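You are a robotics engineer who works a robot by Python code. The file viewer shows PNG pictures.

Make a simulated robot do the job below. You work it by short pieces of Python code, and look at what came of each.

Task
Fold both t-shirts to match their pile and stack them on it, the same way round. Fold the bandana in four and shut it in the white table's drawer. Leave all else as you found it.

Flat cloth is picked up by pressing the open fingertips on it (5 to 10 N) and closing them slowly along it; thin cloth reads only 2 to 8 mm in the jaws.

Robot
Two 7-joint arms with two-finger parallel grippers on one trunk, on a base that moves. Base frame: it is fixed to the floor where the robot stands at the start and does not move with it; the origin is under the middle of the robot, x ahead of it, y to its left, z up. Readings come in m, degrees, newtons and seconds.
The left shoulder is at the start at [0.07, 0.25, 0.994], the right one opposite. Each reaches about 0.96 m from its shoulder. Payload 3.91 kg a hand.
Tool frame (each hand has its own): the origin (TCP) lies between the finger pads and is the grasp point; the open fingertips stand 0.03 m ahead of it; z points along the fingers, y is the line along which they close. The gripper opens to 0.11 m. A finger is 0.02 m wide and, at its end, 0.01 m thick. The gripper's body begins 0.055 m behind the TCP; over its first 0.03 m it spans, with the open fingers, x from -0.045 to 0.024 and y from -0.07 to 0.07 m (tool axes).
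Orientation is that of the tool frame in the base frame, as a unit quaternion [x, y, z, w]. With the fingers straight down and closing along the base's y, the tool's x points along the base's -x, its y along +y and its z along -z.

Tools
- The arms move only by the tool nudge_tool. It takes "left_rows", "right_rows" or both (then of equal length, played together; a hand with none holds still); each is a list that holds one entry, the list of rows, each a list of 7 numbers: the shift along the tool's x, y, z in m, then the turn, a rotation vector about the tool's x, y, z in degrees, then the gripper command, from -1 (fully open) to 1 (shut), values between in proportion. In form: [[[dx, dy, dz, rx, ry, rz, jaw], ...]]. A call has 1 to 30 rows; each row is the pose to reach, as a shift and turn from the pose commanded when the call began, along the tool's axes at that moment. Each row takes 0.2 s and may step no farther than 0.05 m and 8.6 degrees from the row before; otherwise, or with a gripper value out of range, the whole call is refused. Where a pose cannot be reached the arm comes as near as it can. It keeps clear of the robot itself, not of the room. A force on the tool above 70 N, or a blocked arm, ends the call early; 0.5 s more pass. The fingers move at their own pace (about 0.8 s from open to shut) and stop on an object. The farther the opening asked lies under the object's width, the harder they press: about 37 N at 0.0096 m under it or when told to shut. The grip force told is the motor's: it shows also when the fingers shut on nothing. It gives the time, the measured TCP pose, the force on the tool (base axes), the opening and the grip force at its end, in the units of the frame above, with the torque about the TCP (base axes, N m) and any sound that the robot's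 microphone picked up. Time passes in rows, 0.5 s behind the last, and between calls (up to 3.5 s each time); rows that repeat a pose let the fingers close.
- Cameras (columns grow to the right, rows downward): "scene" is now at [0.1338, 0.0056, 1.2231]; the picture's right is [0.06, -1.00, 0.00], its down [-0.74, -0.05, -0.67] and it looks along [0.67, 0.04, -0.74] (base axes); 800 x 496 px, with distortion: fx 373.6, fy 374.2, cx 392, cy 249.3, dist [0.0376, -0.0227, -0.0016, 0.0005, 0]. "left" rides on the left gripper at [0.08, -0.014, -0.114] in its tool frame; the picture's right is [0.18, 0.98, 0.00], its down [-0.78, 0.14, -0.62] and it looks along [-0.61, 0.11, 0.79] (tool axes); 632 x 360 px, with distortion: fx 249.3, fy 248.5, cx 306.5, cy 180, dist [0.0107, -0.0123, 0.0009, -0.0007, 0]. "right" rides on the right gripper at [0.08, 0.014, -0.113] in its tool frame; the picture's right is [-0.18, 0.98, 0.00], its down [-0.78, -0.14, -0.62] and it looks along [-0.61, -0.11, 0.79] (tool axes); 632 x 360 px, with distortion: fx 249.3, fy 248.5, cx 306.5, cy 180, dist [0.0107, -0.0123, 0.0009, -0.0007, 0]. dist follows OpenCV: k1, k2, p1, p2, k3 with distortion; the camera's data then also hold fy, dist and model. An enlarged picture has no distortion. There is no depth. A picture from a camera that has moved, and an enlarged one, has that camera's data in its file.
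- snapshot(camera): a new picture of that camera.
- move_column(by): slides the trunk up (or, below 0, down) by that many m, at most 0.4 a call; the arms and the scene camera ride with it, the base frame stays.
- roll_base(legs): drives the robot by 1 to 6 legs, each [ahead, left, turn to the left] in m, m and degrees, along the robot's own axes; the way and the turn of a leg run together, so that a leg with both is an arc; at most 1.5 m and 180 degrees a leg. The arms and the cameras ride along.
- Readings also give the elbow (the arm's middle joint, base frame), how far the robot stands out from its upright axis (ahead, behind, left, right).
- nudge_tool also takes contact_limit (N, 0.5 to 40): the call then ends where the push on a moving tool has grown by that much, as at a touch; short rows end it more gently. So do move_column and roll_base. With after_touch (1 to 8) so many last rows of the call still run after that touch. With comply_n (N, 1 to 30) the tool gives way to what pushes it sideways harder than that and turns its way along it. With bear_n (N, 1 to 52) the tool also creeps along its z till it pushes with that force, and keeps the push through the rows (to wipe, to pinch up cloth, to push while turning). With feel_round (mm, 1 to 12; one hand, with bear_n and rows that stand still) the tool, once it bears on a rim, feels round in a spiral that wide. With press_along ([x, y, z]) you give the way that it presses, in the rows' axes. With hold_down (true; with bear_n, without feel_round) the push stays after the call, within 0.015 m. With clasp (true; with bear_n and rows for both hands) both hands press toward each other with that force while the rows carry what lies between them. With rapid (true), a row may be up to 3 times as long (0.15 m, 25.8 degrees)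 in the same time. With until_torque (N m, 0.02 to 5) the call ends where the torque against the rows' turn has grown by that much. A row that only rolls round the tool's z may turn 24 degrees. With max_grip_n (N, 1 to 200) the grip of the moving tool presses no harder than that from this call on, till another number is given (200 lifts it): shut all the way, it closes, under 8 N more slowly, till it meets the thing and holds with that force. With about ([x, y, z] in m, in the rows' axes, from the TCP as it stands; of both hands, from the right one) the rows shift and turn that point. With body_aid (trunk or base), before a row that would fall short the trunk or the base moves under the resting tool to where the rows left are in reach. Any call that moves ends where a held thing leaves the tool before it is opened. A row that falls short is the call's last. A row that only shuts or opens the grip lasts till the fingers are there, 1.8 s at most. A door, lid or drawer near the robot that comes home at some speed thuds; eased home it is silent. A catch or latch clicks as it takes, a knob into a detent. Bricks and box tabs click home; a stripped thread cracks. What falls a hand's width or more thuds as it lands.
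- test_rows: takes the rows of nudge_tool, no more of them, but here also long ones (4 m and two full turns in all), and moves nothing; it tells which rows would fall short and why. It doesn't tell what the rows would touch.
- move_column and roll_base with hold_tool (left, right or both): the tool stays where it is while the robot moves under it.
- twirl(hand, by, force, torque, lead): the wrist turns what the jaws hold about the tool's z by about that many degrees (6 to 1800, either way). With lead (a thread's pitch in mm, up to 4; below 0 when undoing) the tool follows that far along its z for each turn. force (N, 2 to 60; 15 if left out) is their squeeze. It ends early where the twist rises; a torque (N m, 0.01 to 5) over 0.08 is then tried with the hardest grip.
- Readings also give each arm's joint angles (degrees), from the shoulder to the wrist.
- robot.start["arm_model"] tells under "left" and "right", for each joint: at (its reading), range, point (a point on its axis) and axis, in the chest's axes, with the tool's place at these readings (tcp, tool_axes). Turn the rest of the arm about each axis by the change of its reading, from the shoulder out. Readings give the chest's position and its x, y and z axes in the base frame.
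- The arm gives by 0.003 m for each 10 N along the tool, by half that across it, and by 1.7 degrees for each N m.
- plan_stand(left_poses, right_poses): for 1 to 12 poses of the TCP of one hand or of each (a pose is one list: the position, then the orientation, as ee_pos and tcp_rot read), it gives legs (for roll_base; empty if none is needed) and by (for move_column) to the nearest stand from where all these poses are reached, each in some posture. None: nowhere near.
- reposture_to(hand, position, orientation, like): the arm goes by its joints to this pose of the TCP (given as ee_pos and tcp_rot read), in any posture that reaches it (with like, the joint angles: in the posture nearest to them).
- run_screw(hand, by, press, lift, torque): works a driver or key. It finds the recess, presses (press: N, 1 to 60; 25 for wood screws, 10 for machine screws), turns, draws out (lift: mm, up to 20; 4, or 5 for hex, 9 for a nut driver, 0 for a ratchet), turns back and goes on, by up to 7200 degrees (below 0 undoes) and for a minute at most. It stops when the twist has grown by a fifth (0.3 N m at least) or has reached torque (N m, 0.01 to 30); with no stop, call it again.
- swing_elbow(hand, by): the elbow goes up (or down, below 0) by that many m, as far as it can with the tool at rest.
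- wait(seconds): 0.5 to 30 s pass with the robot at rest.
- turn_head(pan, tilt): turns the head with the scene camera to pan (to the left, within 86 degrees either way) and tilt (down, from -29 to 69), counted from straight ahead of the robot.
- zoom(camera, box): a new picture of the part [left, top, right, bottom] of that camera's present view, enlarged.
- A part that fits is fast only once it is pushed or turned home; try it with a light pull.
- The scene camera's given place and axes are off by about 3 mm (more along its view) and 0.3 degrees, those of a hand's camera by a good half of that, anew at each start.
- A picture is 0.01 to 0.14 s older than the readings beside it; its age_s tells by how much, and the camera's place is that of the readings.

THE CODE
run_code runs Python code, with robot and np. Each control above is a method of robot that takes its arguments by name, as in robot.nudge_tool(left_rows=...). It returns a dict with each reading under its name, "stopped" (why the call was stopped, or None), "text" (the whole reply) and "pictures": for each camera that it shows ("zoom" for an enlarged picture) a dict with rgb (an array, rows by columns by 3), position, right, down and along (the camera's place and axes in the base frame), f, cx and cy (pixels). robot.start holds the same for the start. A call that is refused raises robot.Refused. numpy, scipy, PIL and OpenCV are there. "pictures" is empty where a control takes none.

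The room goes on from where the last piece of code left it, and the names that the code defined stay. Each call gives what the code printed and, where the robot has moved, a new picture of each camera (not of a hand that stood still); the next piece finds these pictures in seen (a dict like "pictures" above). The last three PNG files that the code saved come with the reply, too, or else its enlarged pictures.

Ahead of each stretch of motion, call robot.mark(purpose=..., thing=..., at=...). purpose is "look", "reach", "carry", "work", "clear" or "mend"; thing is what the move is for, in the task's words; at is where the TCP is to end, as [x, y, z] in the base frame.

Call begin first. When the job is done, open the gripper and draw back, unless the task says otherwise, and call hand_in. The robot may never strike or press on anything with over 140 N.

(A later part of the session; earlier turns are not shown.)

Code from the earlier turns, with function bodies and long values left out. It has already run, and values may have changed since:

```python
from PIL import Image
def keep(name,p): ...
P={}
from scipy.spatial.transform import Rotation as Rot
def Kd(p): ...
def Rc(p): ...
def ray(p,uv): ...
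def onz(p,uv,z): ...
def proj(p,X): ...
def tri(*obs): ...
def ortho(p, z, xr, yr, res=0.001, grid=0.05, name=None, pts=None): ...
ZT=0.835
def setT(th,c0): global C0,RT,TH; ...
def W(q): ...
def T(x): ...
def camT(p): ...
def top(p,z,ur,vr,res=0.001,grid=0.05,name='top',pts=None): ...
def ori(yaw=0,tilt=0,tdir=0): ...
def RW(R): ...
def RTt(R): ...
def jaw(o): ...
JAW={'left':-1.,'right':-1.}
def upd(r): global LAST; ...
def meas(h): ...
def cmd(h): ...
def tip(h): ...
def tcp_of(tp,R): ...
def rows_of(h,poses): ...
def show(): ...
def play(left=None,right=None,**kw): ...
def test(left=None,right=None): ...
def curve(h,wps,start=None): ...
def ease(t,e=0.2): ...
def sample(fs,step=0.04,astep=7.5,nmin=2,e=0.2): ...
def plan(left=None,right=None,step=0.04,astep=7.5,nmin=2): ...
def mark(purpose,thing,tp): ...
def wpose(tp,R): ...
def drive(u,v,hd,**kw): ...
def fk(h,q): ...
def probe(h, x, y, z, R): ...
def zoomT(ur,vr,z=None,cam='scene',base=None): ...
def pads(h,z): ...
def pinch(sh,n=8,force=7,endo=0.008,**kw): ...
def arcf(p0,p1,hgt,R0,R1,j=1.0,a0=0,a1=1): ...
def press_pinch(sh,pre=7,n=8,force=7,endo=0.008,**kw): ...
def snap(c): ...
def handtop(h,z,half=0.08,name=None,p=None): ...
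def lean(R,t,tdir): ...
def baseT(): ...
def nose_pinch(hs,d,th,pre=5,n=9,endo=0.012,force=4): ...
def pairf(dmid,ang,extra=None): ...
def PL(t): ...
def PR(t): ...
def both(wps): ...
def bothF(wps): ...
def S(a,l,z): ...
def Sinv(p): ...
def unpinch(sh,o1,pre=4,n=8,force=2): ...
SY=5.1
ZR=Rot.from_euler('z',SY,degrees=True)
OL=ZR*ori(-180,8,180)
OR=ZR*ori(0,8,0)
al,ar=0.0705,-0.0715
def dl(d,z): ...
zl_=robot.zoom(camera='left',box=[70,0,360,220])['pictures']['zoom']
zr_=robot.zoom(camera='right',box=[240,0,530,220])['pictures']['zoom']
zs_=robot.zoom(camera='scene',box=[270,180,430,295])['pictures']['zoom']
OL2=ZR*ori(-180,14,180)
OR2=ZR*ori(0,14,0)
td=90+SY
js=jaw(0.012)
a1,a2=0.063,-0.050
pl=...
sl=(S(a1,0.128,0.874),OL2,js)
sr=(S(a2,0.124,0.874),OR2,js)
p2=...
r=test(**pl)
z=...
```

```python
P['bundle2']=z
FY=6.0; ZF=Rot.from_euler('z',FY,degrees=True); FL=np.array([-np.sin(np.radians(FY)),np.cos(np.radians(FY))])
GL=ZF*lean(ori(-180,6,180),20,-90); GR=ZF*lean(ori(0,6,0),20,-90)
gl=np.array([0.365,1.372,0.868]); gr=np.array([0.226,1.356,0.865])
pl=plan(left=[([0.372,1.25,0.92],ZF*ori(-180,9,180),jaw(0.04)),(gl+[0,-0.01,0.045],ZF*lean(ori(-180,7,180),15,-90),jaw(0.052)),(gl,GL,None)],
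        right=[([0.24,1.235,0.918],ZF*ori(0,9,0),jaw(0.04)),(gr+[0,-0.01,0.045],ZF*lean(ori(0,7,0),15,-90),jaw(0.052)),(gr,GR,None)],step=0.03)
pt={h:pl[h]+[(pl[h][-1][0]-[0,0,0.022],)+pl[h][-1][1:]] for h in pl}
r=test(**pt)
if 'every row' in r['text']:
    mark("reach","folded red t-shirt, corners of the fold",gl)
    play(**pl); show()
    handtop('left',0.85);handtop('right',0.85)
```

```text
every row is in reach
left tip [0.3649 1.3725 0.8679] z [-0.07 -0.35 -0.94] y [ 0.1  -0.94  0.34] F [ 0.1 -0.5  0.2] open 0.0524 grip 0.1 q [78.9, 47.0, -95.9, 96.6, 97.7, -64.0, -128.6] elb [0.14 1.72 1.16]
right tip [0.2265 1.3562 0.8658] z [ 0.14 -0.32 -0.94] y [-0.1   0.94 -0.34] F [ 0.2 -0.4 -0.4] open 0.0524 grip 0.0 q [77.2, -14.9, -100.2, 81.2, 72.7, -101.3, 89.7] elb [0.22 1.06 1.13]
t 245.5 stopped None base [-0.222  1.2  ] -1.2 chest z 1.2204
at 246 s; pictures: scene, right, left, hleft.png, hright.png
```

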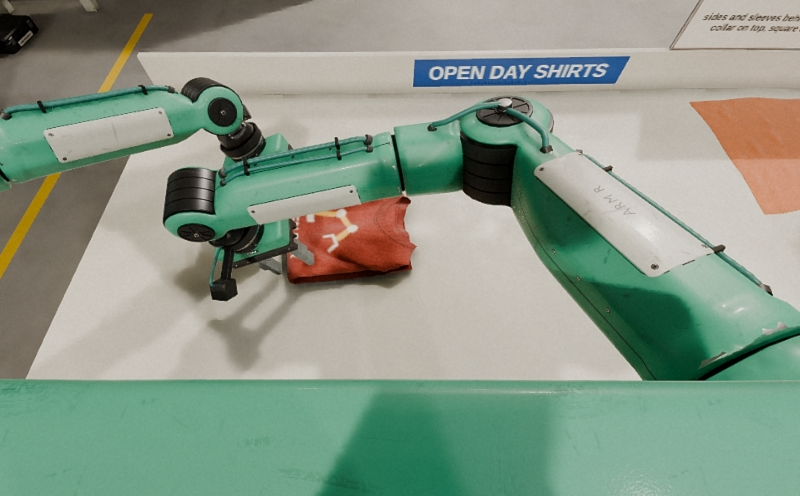

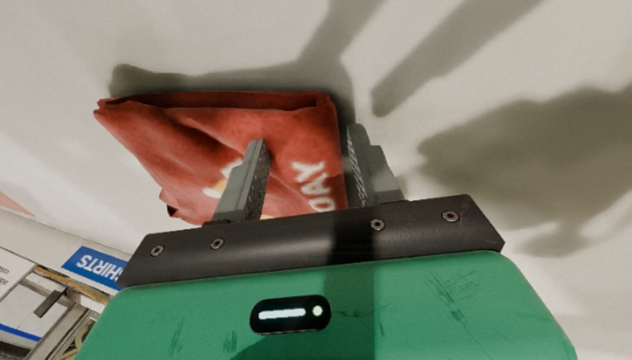

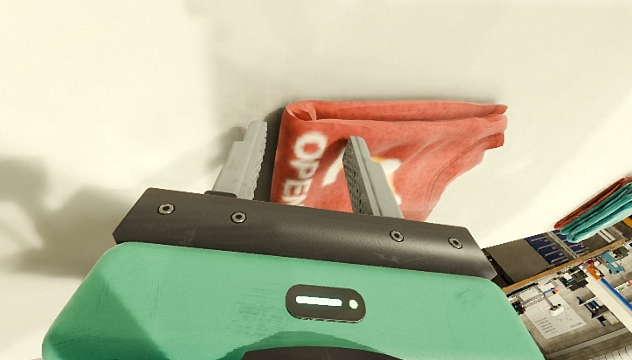

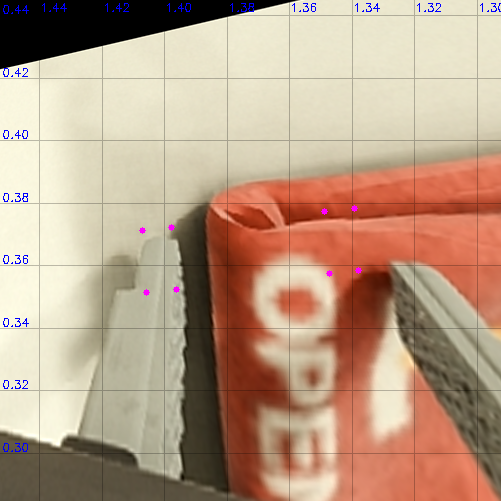

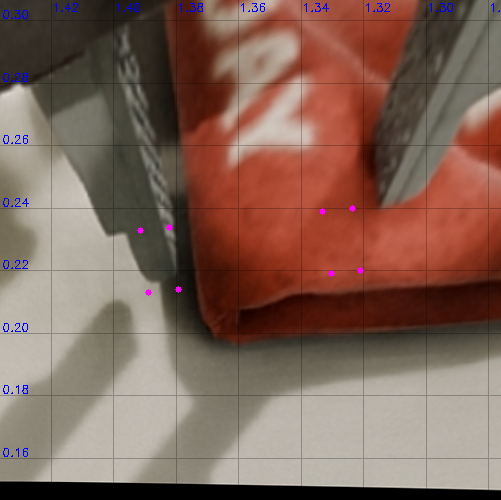

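```python
gl=np.array([0.363,1.3675,0.858]); gr=np.array([0.2265,1.356,0.855])
play(**plan(left=[(gl,GL,None)],right=[(gr,GR,None)],nmin=3))
nose_pinch(('left','right'),-0.95*FL,20); show()
for h in('left','right'): robot.zoom(camera=h,box=[200,70,420,210])
```

```text
left tip [0.364  1.3472 0.85  ] z [-0.07 -0.35 -0.93] y [ 0.1  -0.93  0.35] F [-0.4 -0.1  3.3] open 0.0082 grip 21.5 q [77.0, 43.9, -96.0, 95.4, 95.8, -62.3, -126.6] elb [0.15 1.7  1.15]
right tip [0.2293 1.3374 0.8489] z [ 0.14 -0.34 -0.93] y [-0.09  0.93 -0.35] F [0.6 0.6 5.4] open 0.0088 grip 37.3 q [76.0, -12.6, -101.5, 82.7, 71.2, -100.6, 89.8] elb [0.22 1.05 1.12]
t 250.2 stopped None base [-0.222  1.2  ] -1.2 chest z 1.2204
at 250 s; pictures: scene, right, left, 315_zoom.png, 316_zoom.png
```

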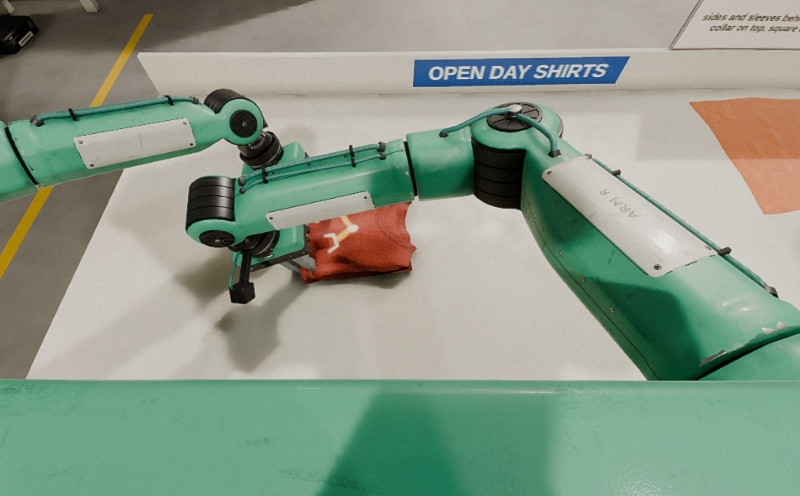

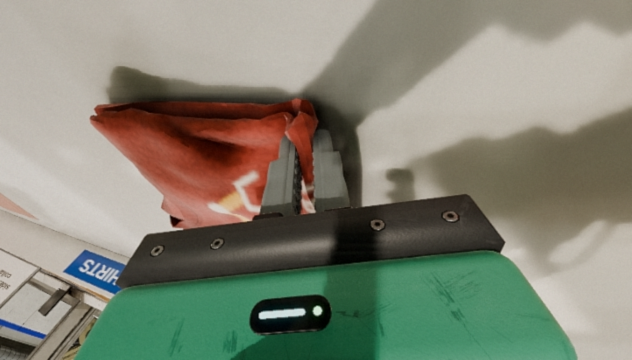

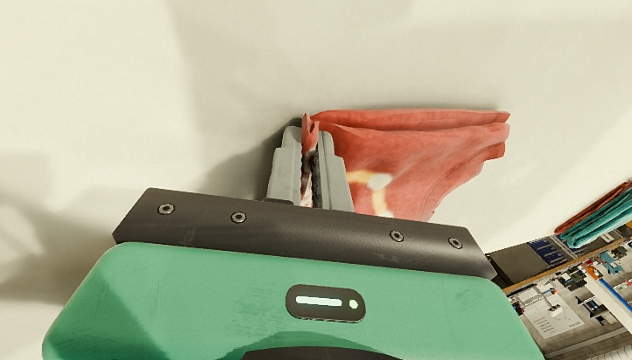

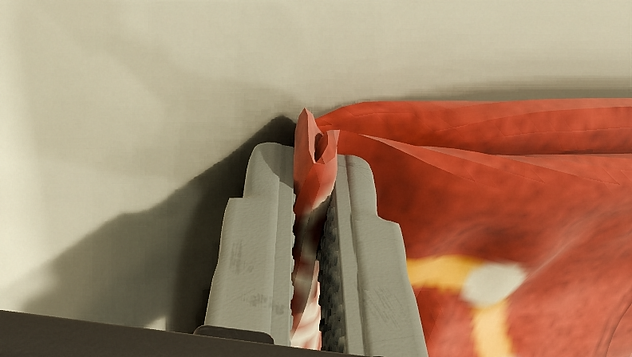

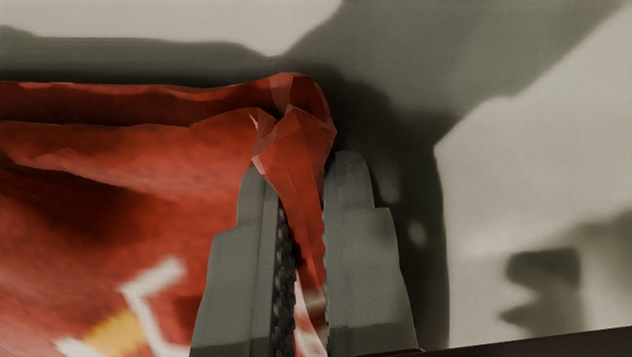

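```python
L0=tip('left');R0=tip('right')
def df(d,z): return np.r_[FL*d,z]
mark("carry","folded red t-shirt",[0.255,0.385,1.14])
pl=plan(left=[(L0+df(-0.008,0.045),None,None),(L0+df(-0.074,0.137),ZF*lean(ori(-180,6,180),14,-90),None)],right=[(R0+df(-0.009,0.045),None,None),(R0+df(-0.074,0.136),ZF*lean(ori(0,6,0),14,-90),None)],step=0.022)
r=test(**pl)
if 'every row' in r['text']:
    play(**pl)
    upd(robot.move_column(by=0.15)); show()
    bu,bv,bh=baseT(); m=(tip('left')+tip('right'))/2
    d=tip('left')-tip('right'); ang=90-np.degrees(np.arctan2(d[1],d[0]))+bh
    tgt=np.array([bu,bv])+Rot.from_euler('z',bh,degrees=True).apply([0.615,0,0])[:2]
    fs,m=pairf([tgt[0]-m[0],tgt[1]-m[1],0.005],ang); print(ang)
    pl=plan(**fs,step=0.03,astep=6); r=test(**pl)
    if 'every row' in r['text']:
        play(**pl); show()
        za=robot.zoom(camera='scene',box=[300,110,490,240])['pictures']['zoom']
```

```text
every row is in reach
left tip [0.3721 1.2743 1.1346] z [-0.08 -0.25 -0.97] y [ 0.1  -0.97  0.24] F [-0.6 -0.5 -0.5] open 0.0078 grip 20.1 q [90.1, 34.2, -92.8, 96.1, 100.4, -76.6, -113.3] elb [0.2  1.65 1.37]
right tip [0.2376 1.2641 1.134 ] z [ 0.13 -0.23 -0.96] y [-0.1   0.96 -0.24] F [ 0.4 -0.1 -0.6] open 0.0085 grip 37.5 q [91.9, 1.8, -94.7, 102.3, 85.3, -99.3, 92.2] elb [0.24 0.95 1.38]
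t 255.3 stopped None base [-0.222  1.2  ] -1.2 chest z 1.3682
84.44402502917116
every row is in reach
left tip [0.3934 1.254  1.1404] z [ 0.24 -0.1  -0.97] y [0.97 0.   0.24] F [-0.2 -0.7 -0.5] open 0.0075 grip 18.6 q [95.2, 30.1, -98.8, 102.9, 80.7, -73.5, -14.5] elb [0.21 1.62 1.4 ]
right tip [0.3907 1.1196 1.1387] z [ 0.24  0.11 -0.96] y [-0.97 -0.01 -0.24] F [-0.6  0.3 -0.5] open 0.0075 grip 34.3 q [93.6, 30.5, -97.1, 102.7, 80.2, -73.6, -18.2] elb [0.19 0.75 1.39]
t 260.2 stopped None base [-0.222  1.2  ] -1.2 chest z 1.3705
at 260 s; pictures: scene, right, left, 323_zoom.png
```

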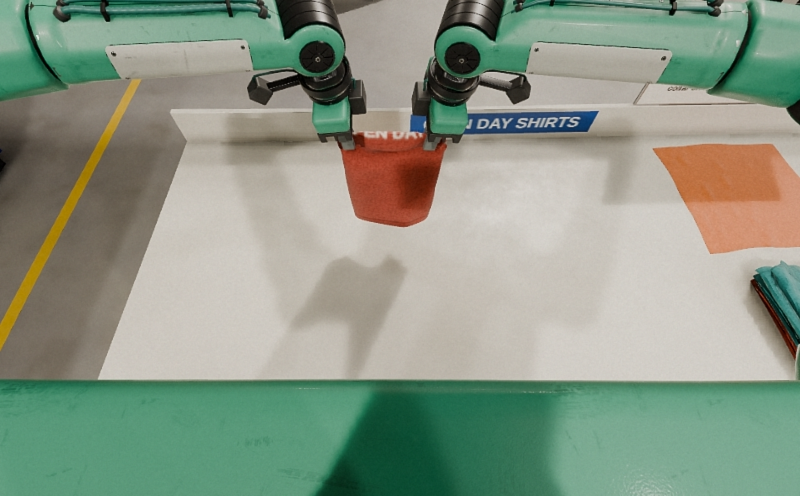

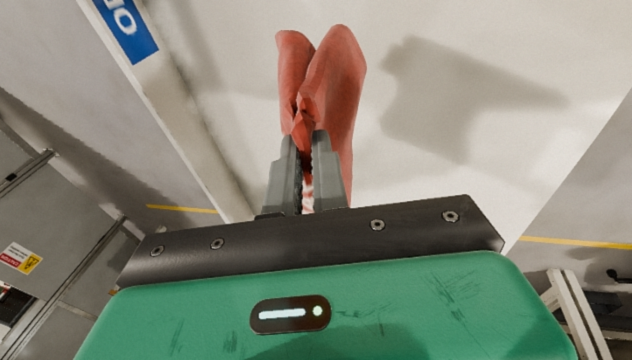

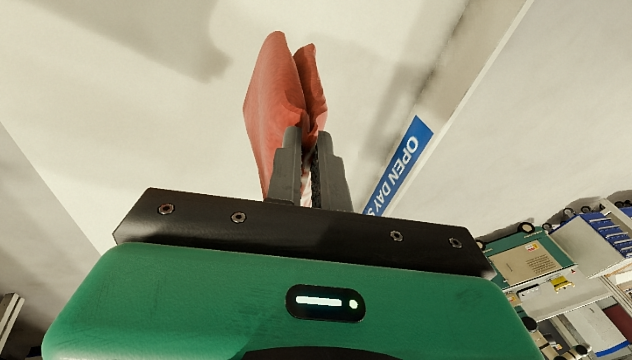

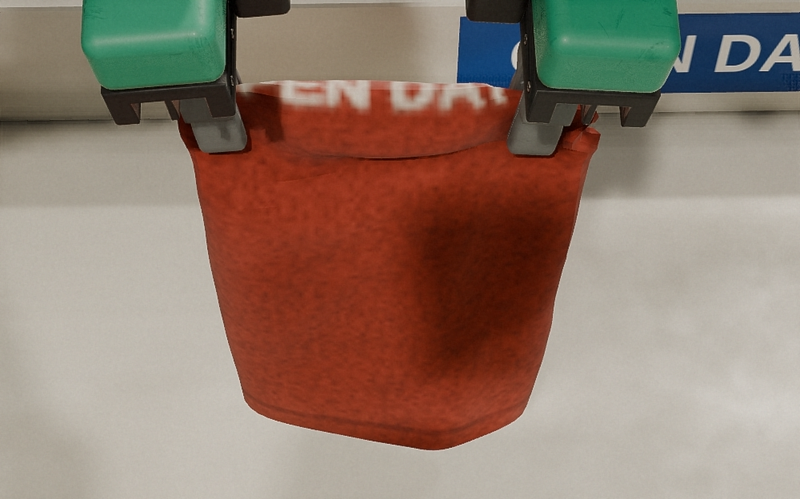

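```python
drive(-0.35,0.318,0); show()
upd(robot.wait(seconds=1.0))
s=snap('scene'); l=snap('left'); rr=snap('right')
print('corner',onz(camT(s),(555,342),ZT))
z=zoomT((-0.02,0.4),(0.12,0.52),z=0.895)
top(z,0.895,(-0.02,0.36),(0.12,0.52),0.0006,name='t5')
z2=robot.zoom(camera='scene',box=[300,110,490,260])['pictures']['zoom']
Image.fromarray(z2['rgb']).save('z2.png')
```

```text
left tip [0.2617 0.3933 1.1408] z [ 0.24 -0.1  -0.97] y [0.97 0.01 0.24] F [-0.4 -0.4 -0.7] open 0.0075 grip 19.1 q [95.2, 30.0, -98.8, 102.8, 80.7, -73.5, -14.6] elb [0.08 0.76 1.4 ]
right tip [0.2601 0.2591 1.1386] z [ 0.24  0.12 -0.96] y [-0.97 -0.02 -0.24] F [-0.6  0.1 -0.8] open 0.0075 grip 35.1 q [93.5, 30.4, -97.1, 102.7, 80.2, -73.6, -18.2] elb [ 0.06 -0.11  1.39]
t 266.0 stopped None base [-0.356  0.334] -0.6 chest z 1.3703
corner [ 0.01074144 -0.00107887  0.835     ]
at 267 s; pictures: scene, right, left, t5.png, z2.png
```

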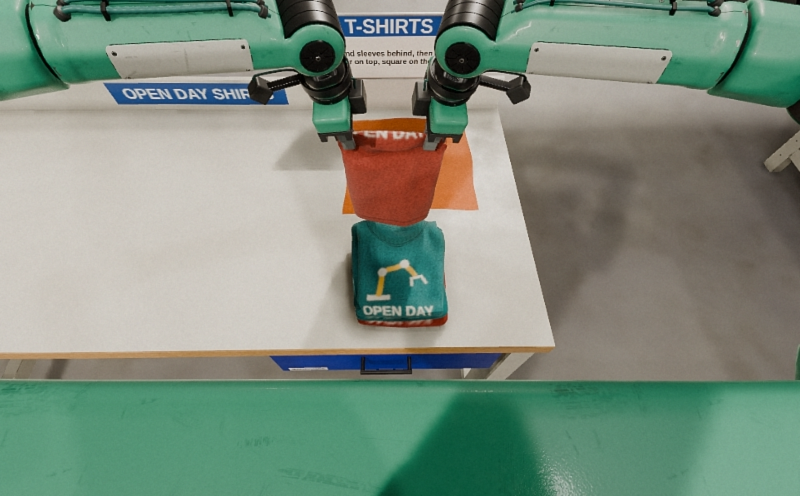

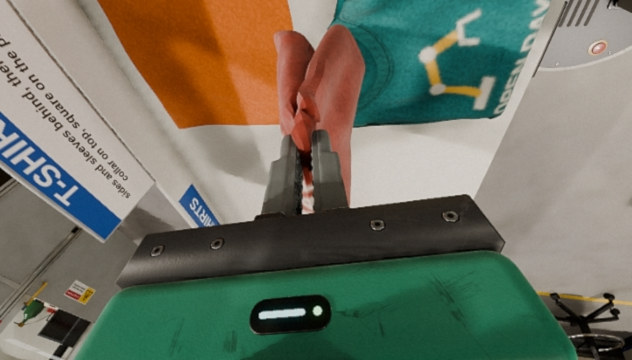

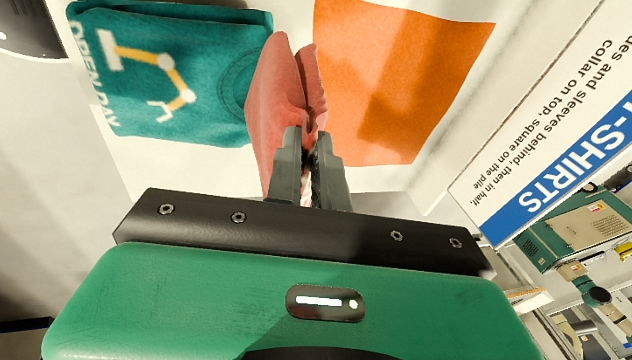

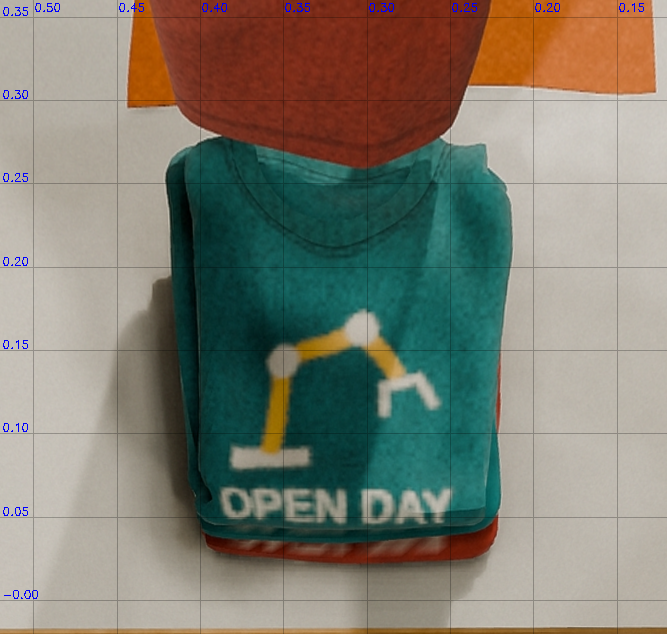

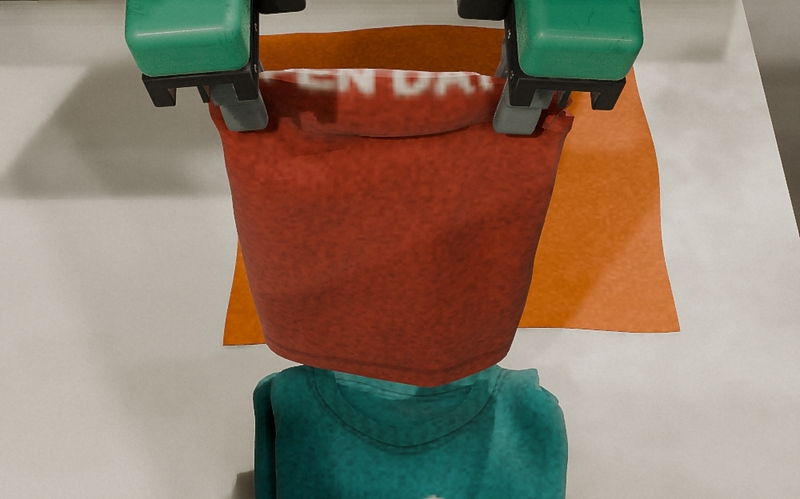

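```python
for n,o in [('joint1',[(s,(382,272)),(l,(165,63)),(rr,(436,89))]),('joint2',[(s,(405,264)),(l,(189,96)),(rr,(428,53))]),('base',[(s,(378,297)),(l,(109,53)),(rr,(484,93))]),('hemV',[(s,(403,226)),(l,(244,108)),(rr,(366,66))])]:
    X,e=tri(*o); print(n,T(X).round(4),e)
```

```text
joint1 [0.1384 0.3463 0.9053] [0.0041, 0.0033, 0.0028]
joint2 [0.1586 0.2991 0.901 ] [0.003, 0.0015, 0.0019]
base [0.0803 0.3535 0.9092] [0.0045, 0.0033, 0.0026]
hemV [0.2349 0.3007 0.9286] [0.0046, 0.0012, 0.0037]
at 267 s; pictures: none, as the robot has not moved
```

```python
hw=0.0672; dzl=0.002
mark("carry","folded red t-shirt onto the pile",[0.069,0.385,0.926])
pl=plan(**both([(0.280,0.323,1.113,24,None),(0.21,0.321,1.062,32,None),(0.155,0.319,1.018,38,None)]),step=0.015,astep=4)
r=test(**pl)
if 'every row' in r['text']:
    play(**pl); show()
    for h in('left','right'): robot.zoom(camera=h,box=[130,0,500,210])
```

```text
every row is in reach
left tip [0.1544 0.3859 1.0194] z [ 0.61 -0.11 -0.79] y [ 0.79 -0.    0.61] F [-0.1 -0.4 -0.2] open 0.0075 grip 18.8 q [80.9, 29.1, -112.4, 125.8, 27.7, -78.7, 19.8] elb [0.07 0.76 1.31]
right tip [0.1552 0.2513 1.0179] z [ 0.61  0.1  -0.79] y [-0.79  0.   -0.61] F [-0.8  1.2 -1.1] open 0.0075 grip 34.2 q [78.5, 33.7, -110.3, 127.0, 26.1, -77.2, 15.4] elb [ 0.05 -0.13  1.3 ]
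t 271.8 stopped None base [-0.356  0.335] -0.6 chest z 1.3697
at 272 s; pictures: scene, right, left, 336_zoom.png, 337_zoom.png
```

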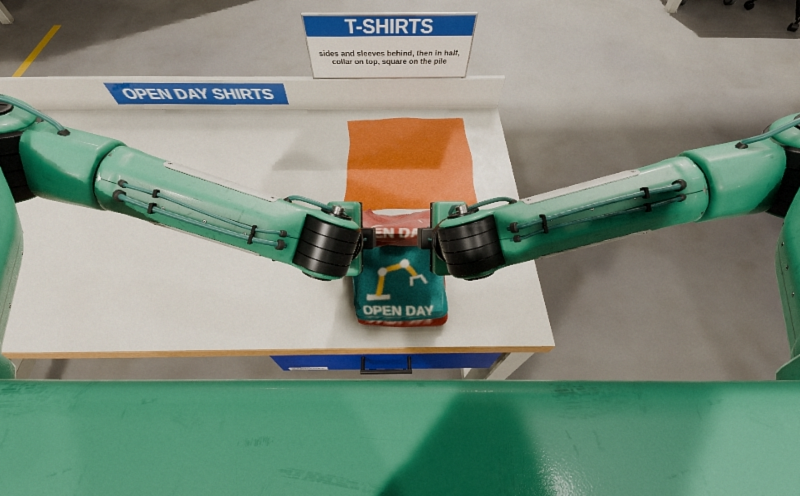

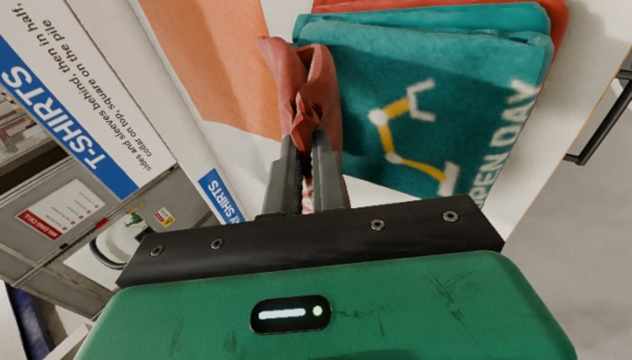

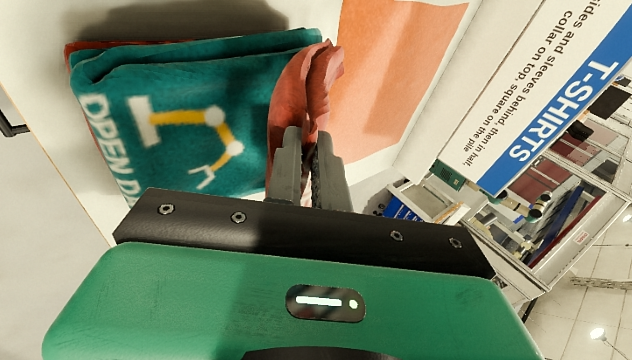

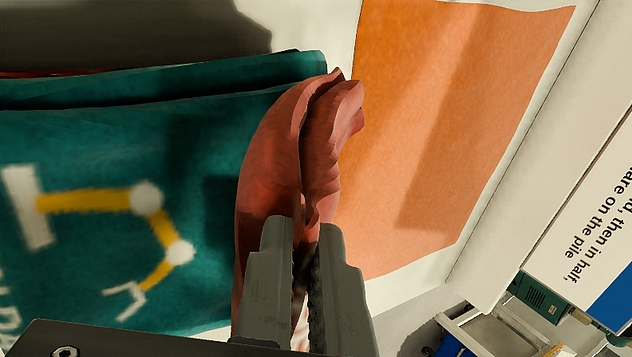

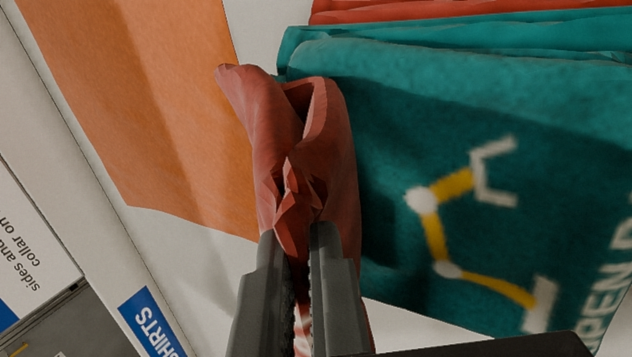

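```python
pl=plan(**both([(0.10,0.317,0.973,43,None),(0.068,0.316,0.926,46,None)]),step=0.015,astep=4)
r=test(**pl)
if 'every row' in r['text']:
    play(**pl); show()
    z=zoomT((-0.02,0.4),(0.12,0.52),z=0.92)
    top(z,0.925,(-0.02,0.36),(0.12,0.52),0.0006,name='t5')
    for h in('left','right'): Image.fromarray(robot.zoom(camera=h,box=[130,0,500,210])['pictures']['zoom']['rgb']).save('z'+h+'.png')
```

```text
every row is in reach
left tip [0.0686 0.3829 0.9281] z [ 0.72 -0.1  -0.69] y [0.69 0.   0.72] F [ 0.3 -0.4 -0.4] open 0.0075 grip 18.7 q [65.6, 22.8, -123.8, 125.3, 1.3, -91.7, 31.7] elb [0.06 0.72 1.21]
right tip [0.0683 0.2489 0.9255] z [ 0.72  0.11 -0.69] y [-0.69 -0.   -0.72] F [-0.3  1.4 -0.8] open 0.0071 grip 34.1 q [63.1, 30.0, -122.3, 127.2, -3.7, -87.3, 26.8] elb [ 0.02 -0.11  1.2 ]
t 274.5 stopped None base [-0.356  0.335] -0.6 chest z 1.3713
at 275 s; pictures: scene, right, left, t5.png, zleft.png, zright.png
```

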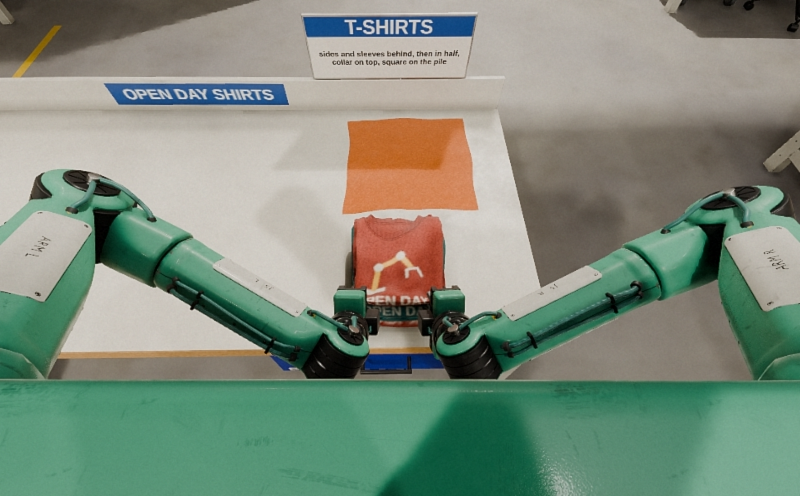

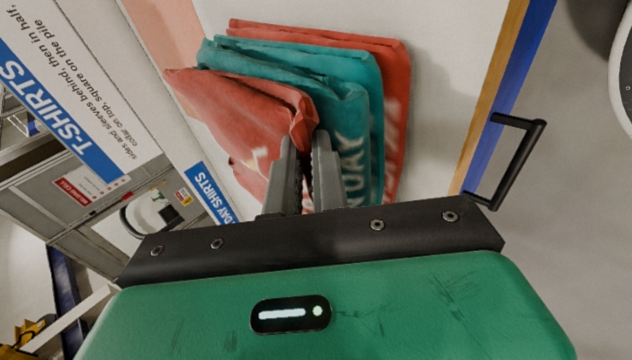

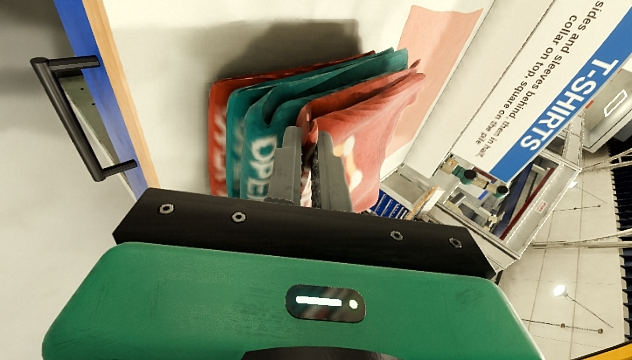

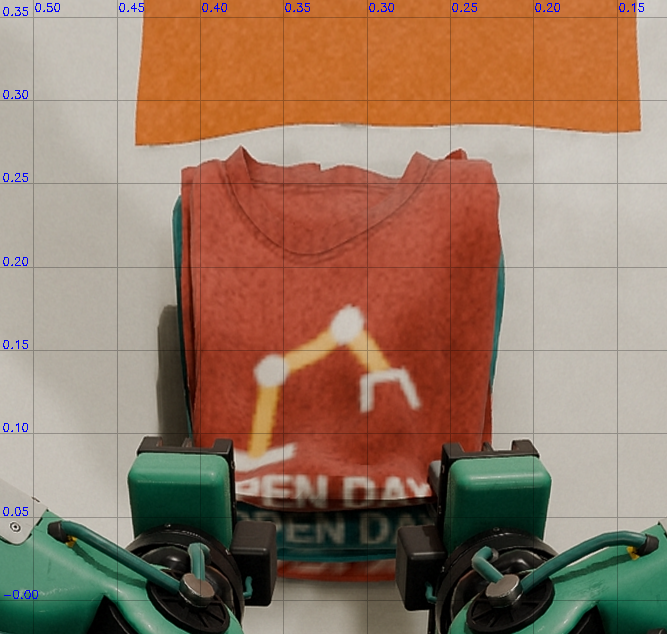

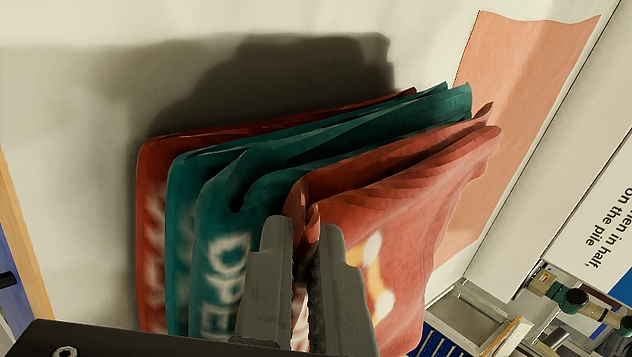

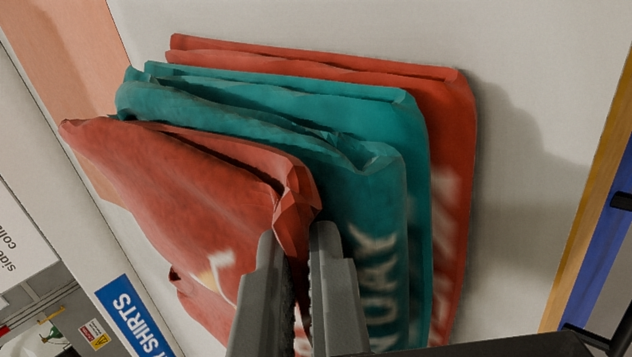

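```python
mark("clear","folded red t-shirt",[0.03,0.48,1.0])
JAW['left']=JAW['right']=jaw(0.01)
pl=plan(**both([(0.066,0.316,0.928,48,jaw(0.028)),(0.045,0.316,0.934,50,jaw(0.04)),(0.015,0.316,0.949,50,jaw(0.045))]),step=0.008,astep=4)
p2=plan(left=curve('left',[([0.015,0.43,0.99],lean(ori(-90),32,0),None),([0.05,0.48,1.01],lean(ori(-90),15,0),jaw(0.042))],start=(np.array([0.015,0.316+hw,0.949+dzl]),PL(50),jaw(0.045))),
        right=curve('right',[([0.015,0.20,0.99],lean(ori(90),32,0),None),([0.05,0.135,1.01],lean(ori(90),15,0),jaw(0.042))],start=(np.array([0.015,0.316-hw,0.949]),PR(50),jaw(0.045))),step=0.03)
for h in pl: pl[h]+=p2[h]
r=test(**pl)
if 'every row' in r['text']:
    play(**pl); show()
    z=zoomT((-0.02,0.4),(0.12,0.52),z=0.92); P['pile4']=z
    top(z,0.925,(-0.02,0.36),(0.12,0.52),0.0006,name='t5')
    z=zoomT((0.3,0.74),(0.05,0.52)); P['band']=z
    top(z,ZT+0.002,(0.3,0.74),(0.05,0.52),0.0006,name='t6')
```

```text
every row is in reach
left tip [0.0499 0.4801 1.0102] z [ 0.26 -0.   -0.97] y [ 0.97 -0.    0.26] F [-0.4 -0.5 -0.3] open 0.0435 grip 0.1 q [78.5, 43.5, -108.1, 136.4, 49.6, -80.8, 10.0] elb [0.02 0.84 1.3 ]
right tip [0.0494 0.1346 1.0105] z [ 0.26 -0.   -0.96] y [-0.96  0.   -0.26] F [-0.5  0.1 -0.6] open 0.0439 grip 0.0 q [75.1, 52.8, -104.7, 137.8, 48.3, -79.4, 0.8] elb [-0.04 -0.23  1.3 ]
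t 279.0 stopped None base [-0.356  0.335] -0.6 chest z 1.3709
at 279 s; pictures: scene, right, left, t5.png, t6.png
```

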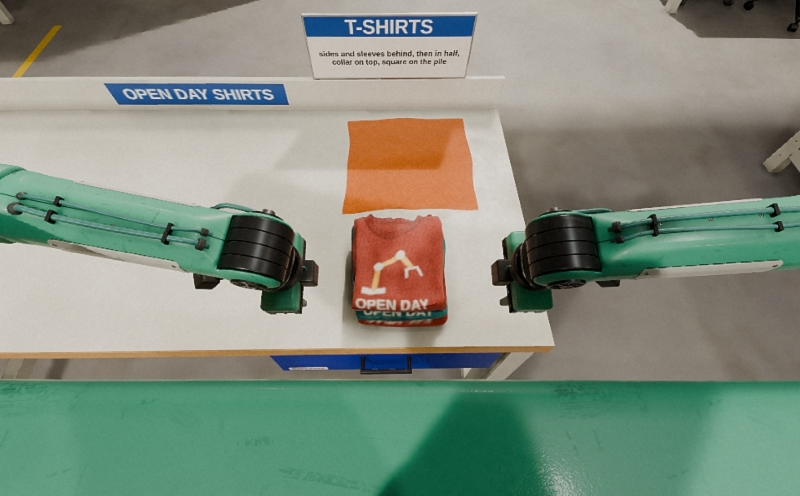

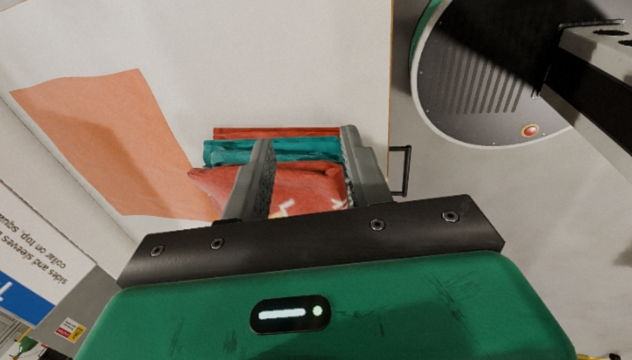

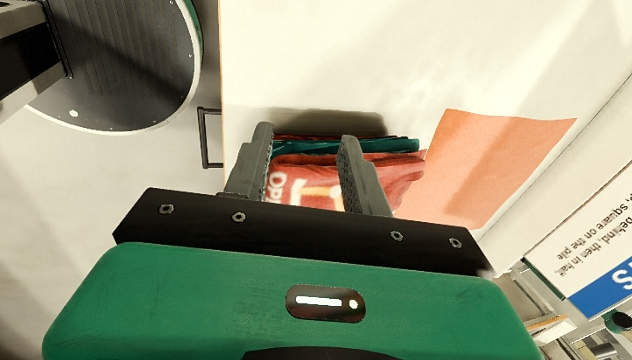

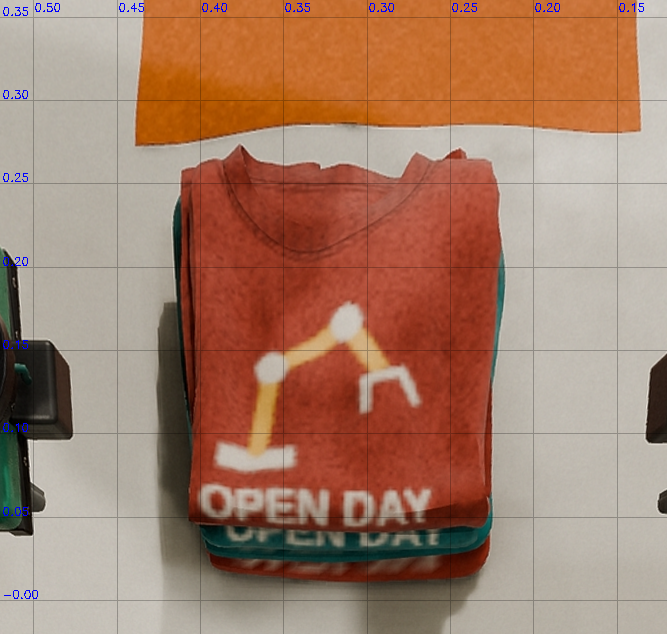

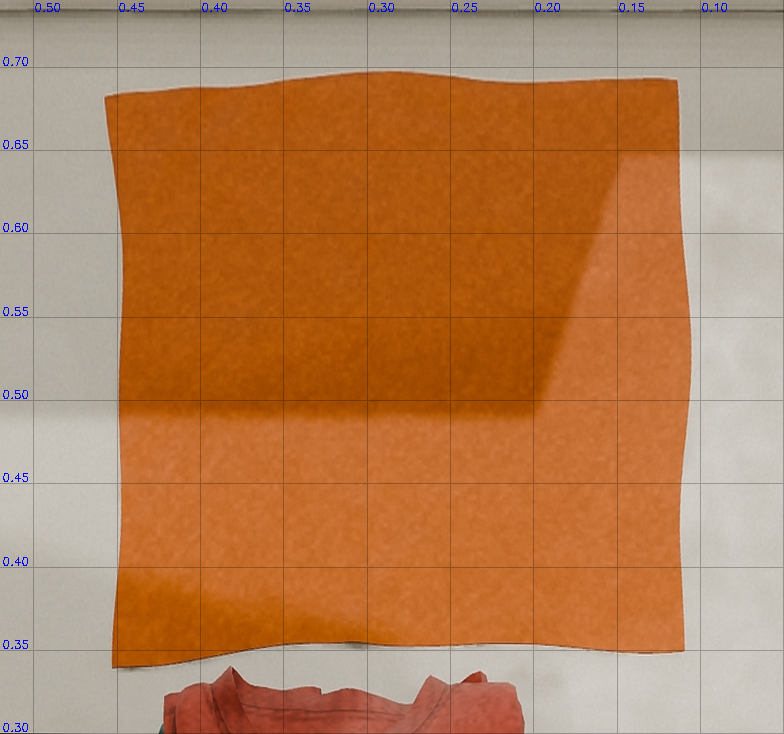

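```python
s,l,rr=seen['scene'],seen['left'],seen['right']; P['s8'],P['l8'],P['r8']=s,l,rr
for n,o in [('handle L',[(s,(361,372)),(l,(200,109)),(rr,(404,195))]),('handle R',[(s,(412,372)),(l,(205,166)),(rr,(408,147))])]:
    X,e=tri(*o); print(n,T(X).round(4),e)
for zz in(0.2,0.25,0.3,0.35):
    print(zz,onz(camT(l),(199,60),zz).round(3),onz(camT(l),(72,76),zz).round(3),onz(camT(l),(50,4),zz).round(3),onz(camT(rr),(412,80),zz).round(3),onz(camT(rr),(537,95),zz).round(3))
za=robot.zoom(camera='scene',box=[255,335,515,385])['pictures']['zoom']
for n,o in [('panel TL',[(P['s0'],(236,232)),(P['s1'],(447,305))]),('panel BL',[(P['s0'],(256,280)),(P['s1'],(441,354)),(P['s3'],(277,226))]),('panel TR',[(P['s0'],(529,205)),(P['s3'],(479,167))]),('panel BR',[(P['s0'],(512,253)),(P['s3'],(471,194))])]:
    X,e=tri(*o); print(n,T(X).round(4),e)
```

```text
handle L [-0.032   0.3935  0.7726] [0.0038, 0.0027, 0.0022]
handle R [-0.0324  0.2875  0.7715] [0.0013, 0.0012, 0.0012]
0.2 [-0.073  0.301  0.2  ] [-0.441  0.214  0.2  ] [-0.433  0.405  0.2  ] [-0.072  0.37   0.2  ] [-0.448  0.453  0.2  ]
0.25 [-0.07   0.315  0.25 ] [-0.418  0.232  0.25 ] [-0.41   0.413  0.25 ] [-0.068  0.353  0.25 ] [-0.425  0.431  0.25 ]
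0.3 [-0.066  0.329  0.3  ] [-0.395  0.251  0.3  ] [-0.387  0.421  0.3  ] [-0.064  0.337  0.3  ] [-0.401  0.41   0.3  ]
0.35 [-0.062  0.342  0.35 ] [-0.371  0.269  0.35 ] [-0.364  0.429  0.35 ] [-0.061  0.32   0.35 ] [-0.377  0.389  0.35 ]
panel TL [0.0463 0.6088 0.7487] [0.0003, 0.0003]
panel BL [0.0185 0.5999 0.6429] [0.0006, 0.0012, 0.0007]
panel TR [-0.0122  0.1052  0.8047] [0.0002, 0.0002]
panel BR [0.0077 0.0898 0.6582] [0.0015, 0.0015]
at 279 s; pictures: 353_zoom.png
```

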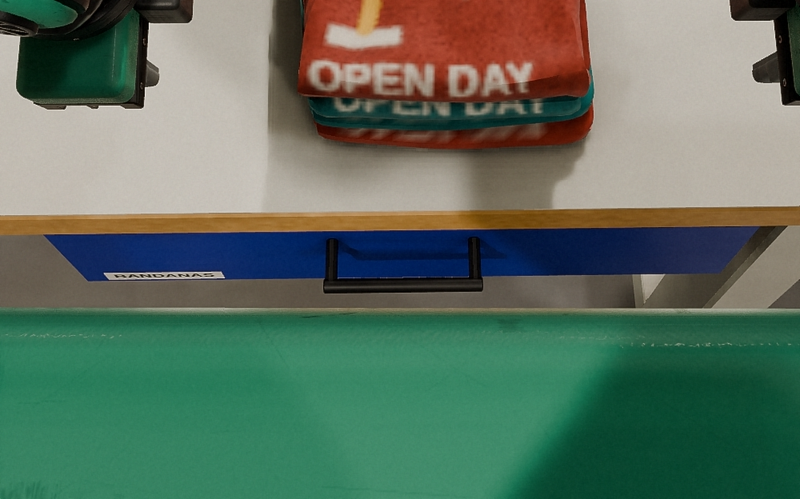

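```python
gl=np.array([0.511,0.434,0.965]); gr=np.array([0.5205,0.120,0.965])
mark("reach","bandana, middle of both side edges",gl-[0,0,0.1])
drive(-0.232,0.34,0)
BY=1.7
pl=plan(left=[([0.35,0.46,1.0],lean(ori(-90),6,0),None),(gl,ori(-90+BY),jaw(0.042))],right=[([0.35,0.125,1.0],lean(ori(90),6,0),None),(gr,ori(90+BY),jaw(0.042))],step=0.04)
r=test(**pl)
if 'every row' in r['text']:
    play(**pl); upd(robot.move_column(by=-0.10)); show()
    handtop('left',ZT+0.003);handtop('right',ZT+0.003)
    z=zoomT((0.3,0.74),(0.05,0.52)); top(z,ZT+0.002,(0.3,0.74),(0.05,0.52),0.0008,name='t6',pts=[tip('left'),tip('right')])
```

```text
every row is in reach
left tip [0.5097 0.4331 0.8669] z [ 0.  0. -1.] y [1.   0.03 0.  ] F [ 0.2 -0.5 -0.4] open 0.0435 grip 0.0 q [78.3, 12.5, -98.0, 53.7, 86.4, -74.6, -46.0] elb [0.23 0.66 1.19]
right tip [0.5191 0.1194 0.8667] z [-0. -0. -1.] y [-1.   -0.03  0.  ] F [-0.4 -0.1  0.3] open 0.0439 grip 0.1 q [78.0, 24.8, -96.6, 57.0, 86.7, -74.2, -58.2] elb [ 0.21 -0.06  1.19]
t 285.7 stopped None base [-0.229  0.339] 0.3 chest z 1.2706
at 286 s; pictures: scene, right, left, hleft.png, hright.png, t6.png
```

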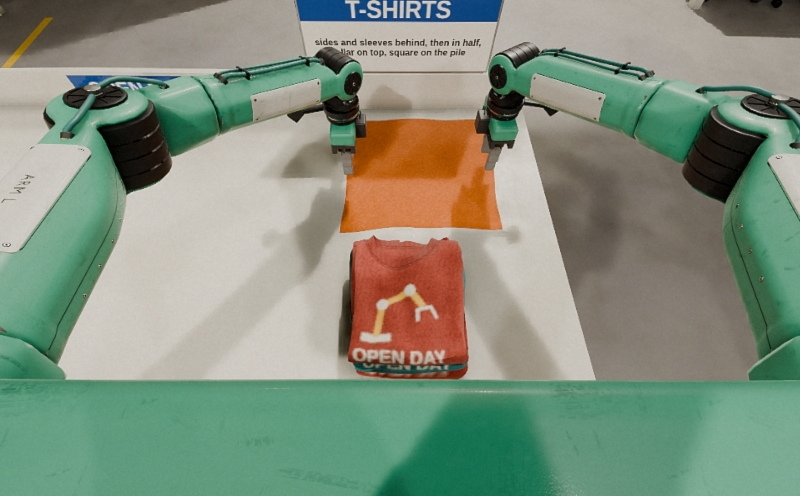

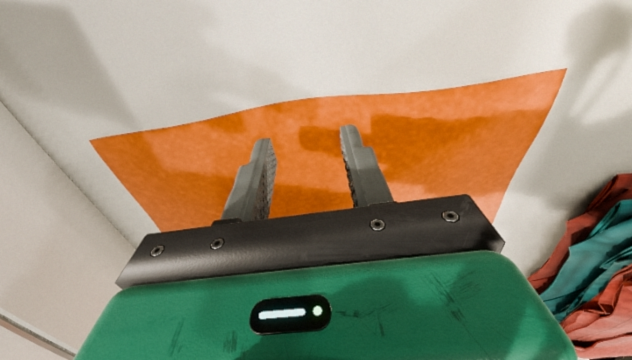

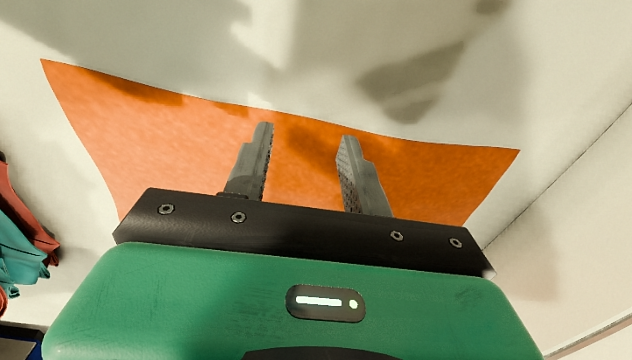

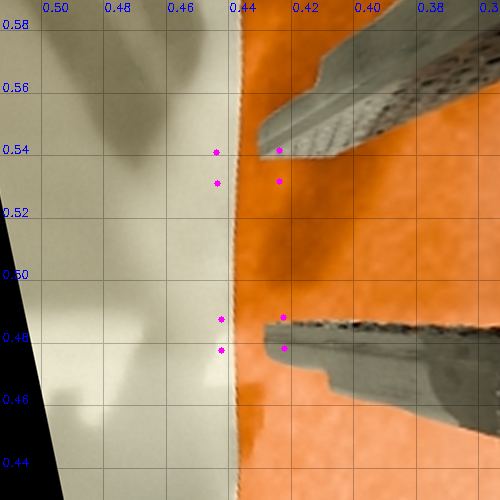

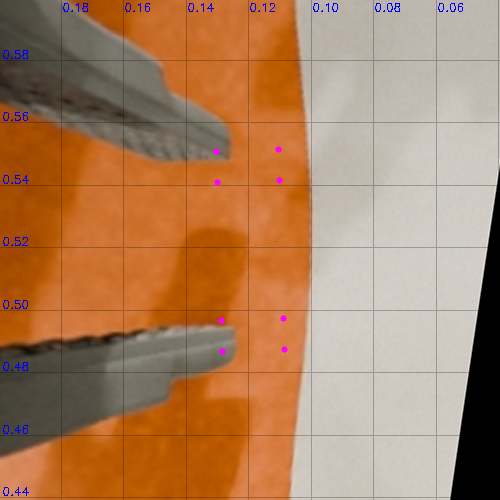

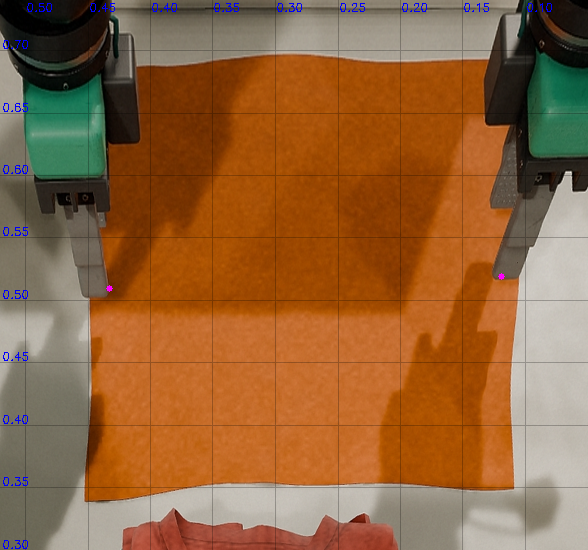

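```python
l,rr=snap('left'),snap('right')
A=onz(camT(l),(40.5,59),0.840);B=onz(camT(l),(520,150),0.840); C=onz(camT(rr),(566.5,68.5),0.838);D=onz(camT(rr),(89.5,140.5),0.838)
print(A,B,(A+B)/2,C,D,(C+D)/2)
gl=np.array([(A[0]+B[0])/2,0.423,ZT+0.013]); gr=np.array([(C[0]+D[0])/2,0.1155,ZT+0.011])
assert abs(gl[0]-0.511)<0.012 and abs(gr[0]-0.52)<0.012
play(**plan(left=[(gl,ori(-90+BY),None)],right=[(gr,ori(90+BY),None)],nmin=3))
press_pinch({'left':(0,0),'right':(0,0)},endo=0.005); show()
for h in('left','right'): robot.zoom(camera=h,box=[200,70,420,210])
```

```text
[0.33745147 0.44335389 0.84      ] [0.6801944 0.4466815 0.84     ] [0.50882293 0.4450177  0.84      ] [0.34578331 0.10544957 0.838     ] [0.68563394 0.10780722 0.838     ] [0.51570863 0.10662839 0.838     ]
left tip [0.5086 0.4234 0.8456] z [ 0.  0. -1.] y [1.   0.03 0.  ] F [-0.7 -1.2  5.5] open 0.0017 grip 37.3 q [76.0, 10.4, -97.0, 50.5, 84.9, -73.7, -46.8] elb [0.22 0.64 1.17]
right tip [0.5158 0.1164 0.8408] z [ 0.    0.01 -1.  ] y [-1.   -0.03 -0.  ] F [-1.7 -0.6  9. ] open 0.002 grip 36.9 q [75.2, 24.4, -95.5, 55.0, 85.4, -72.5, -59.6] elb [ 0.2  -0.06  1.17]
t 298.9 stopped None base [-0.229  0.339] 0.3 chest z 1.2707
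at 299 s; pictures: scene, right, left, 367_zoom.png, 368_zoom.png
```

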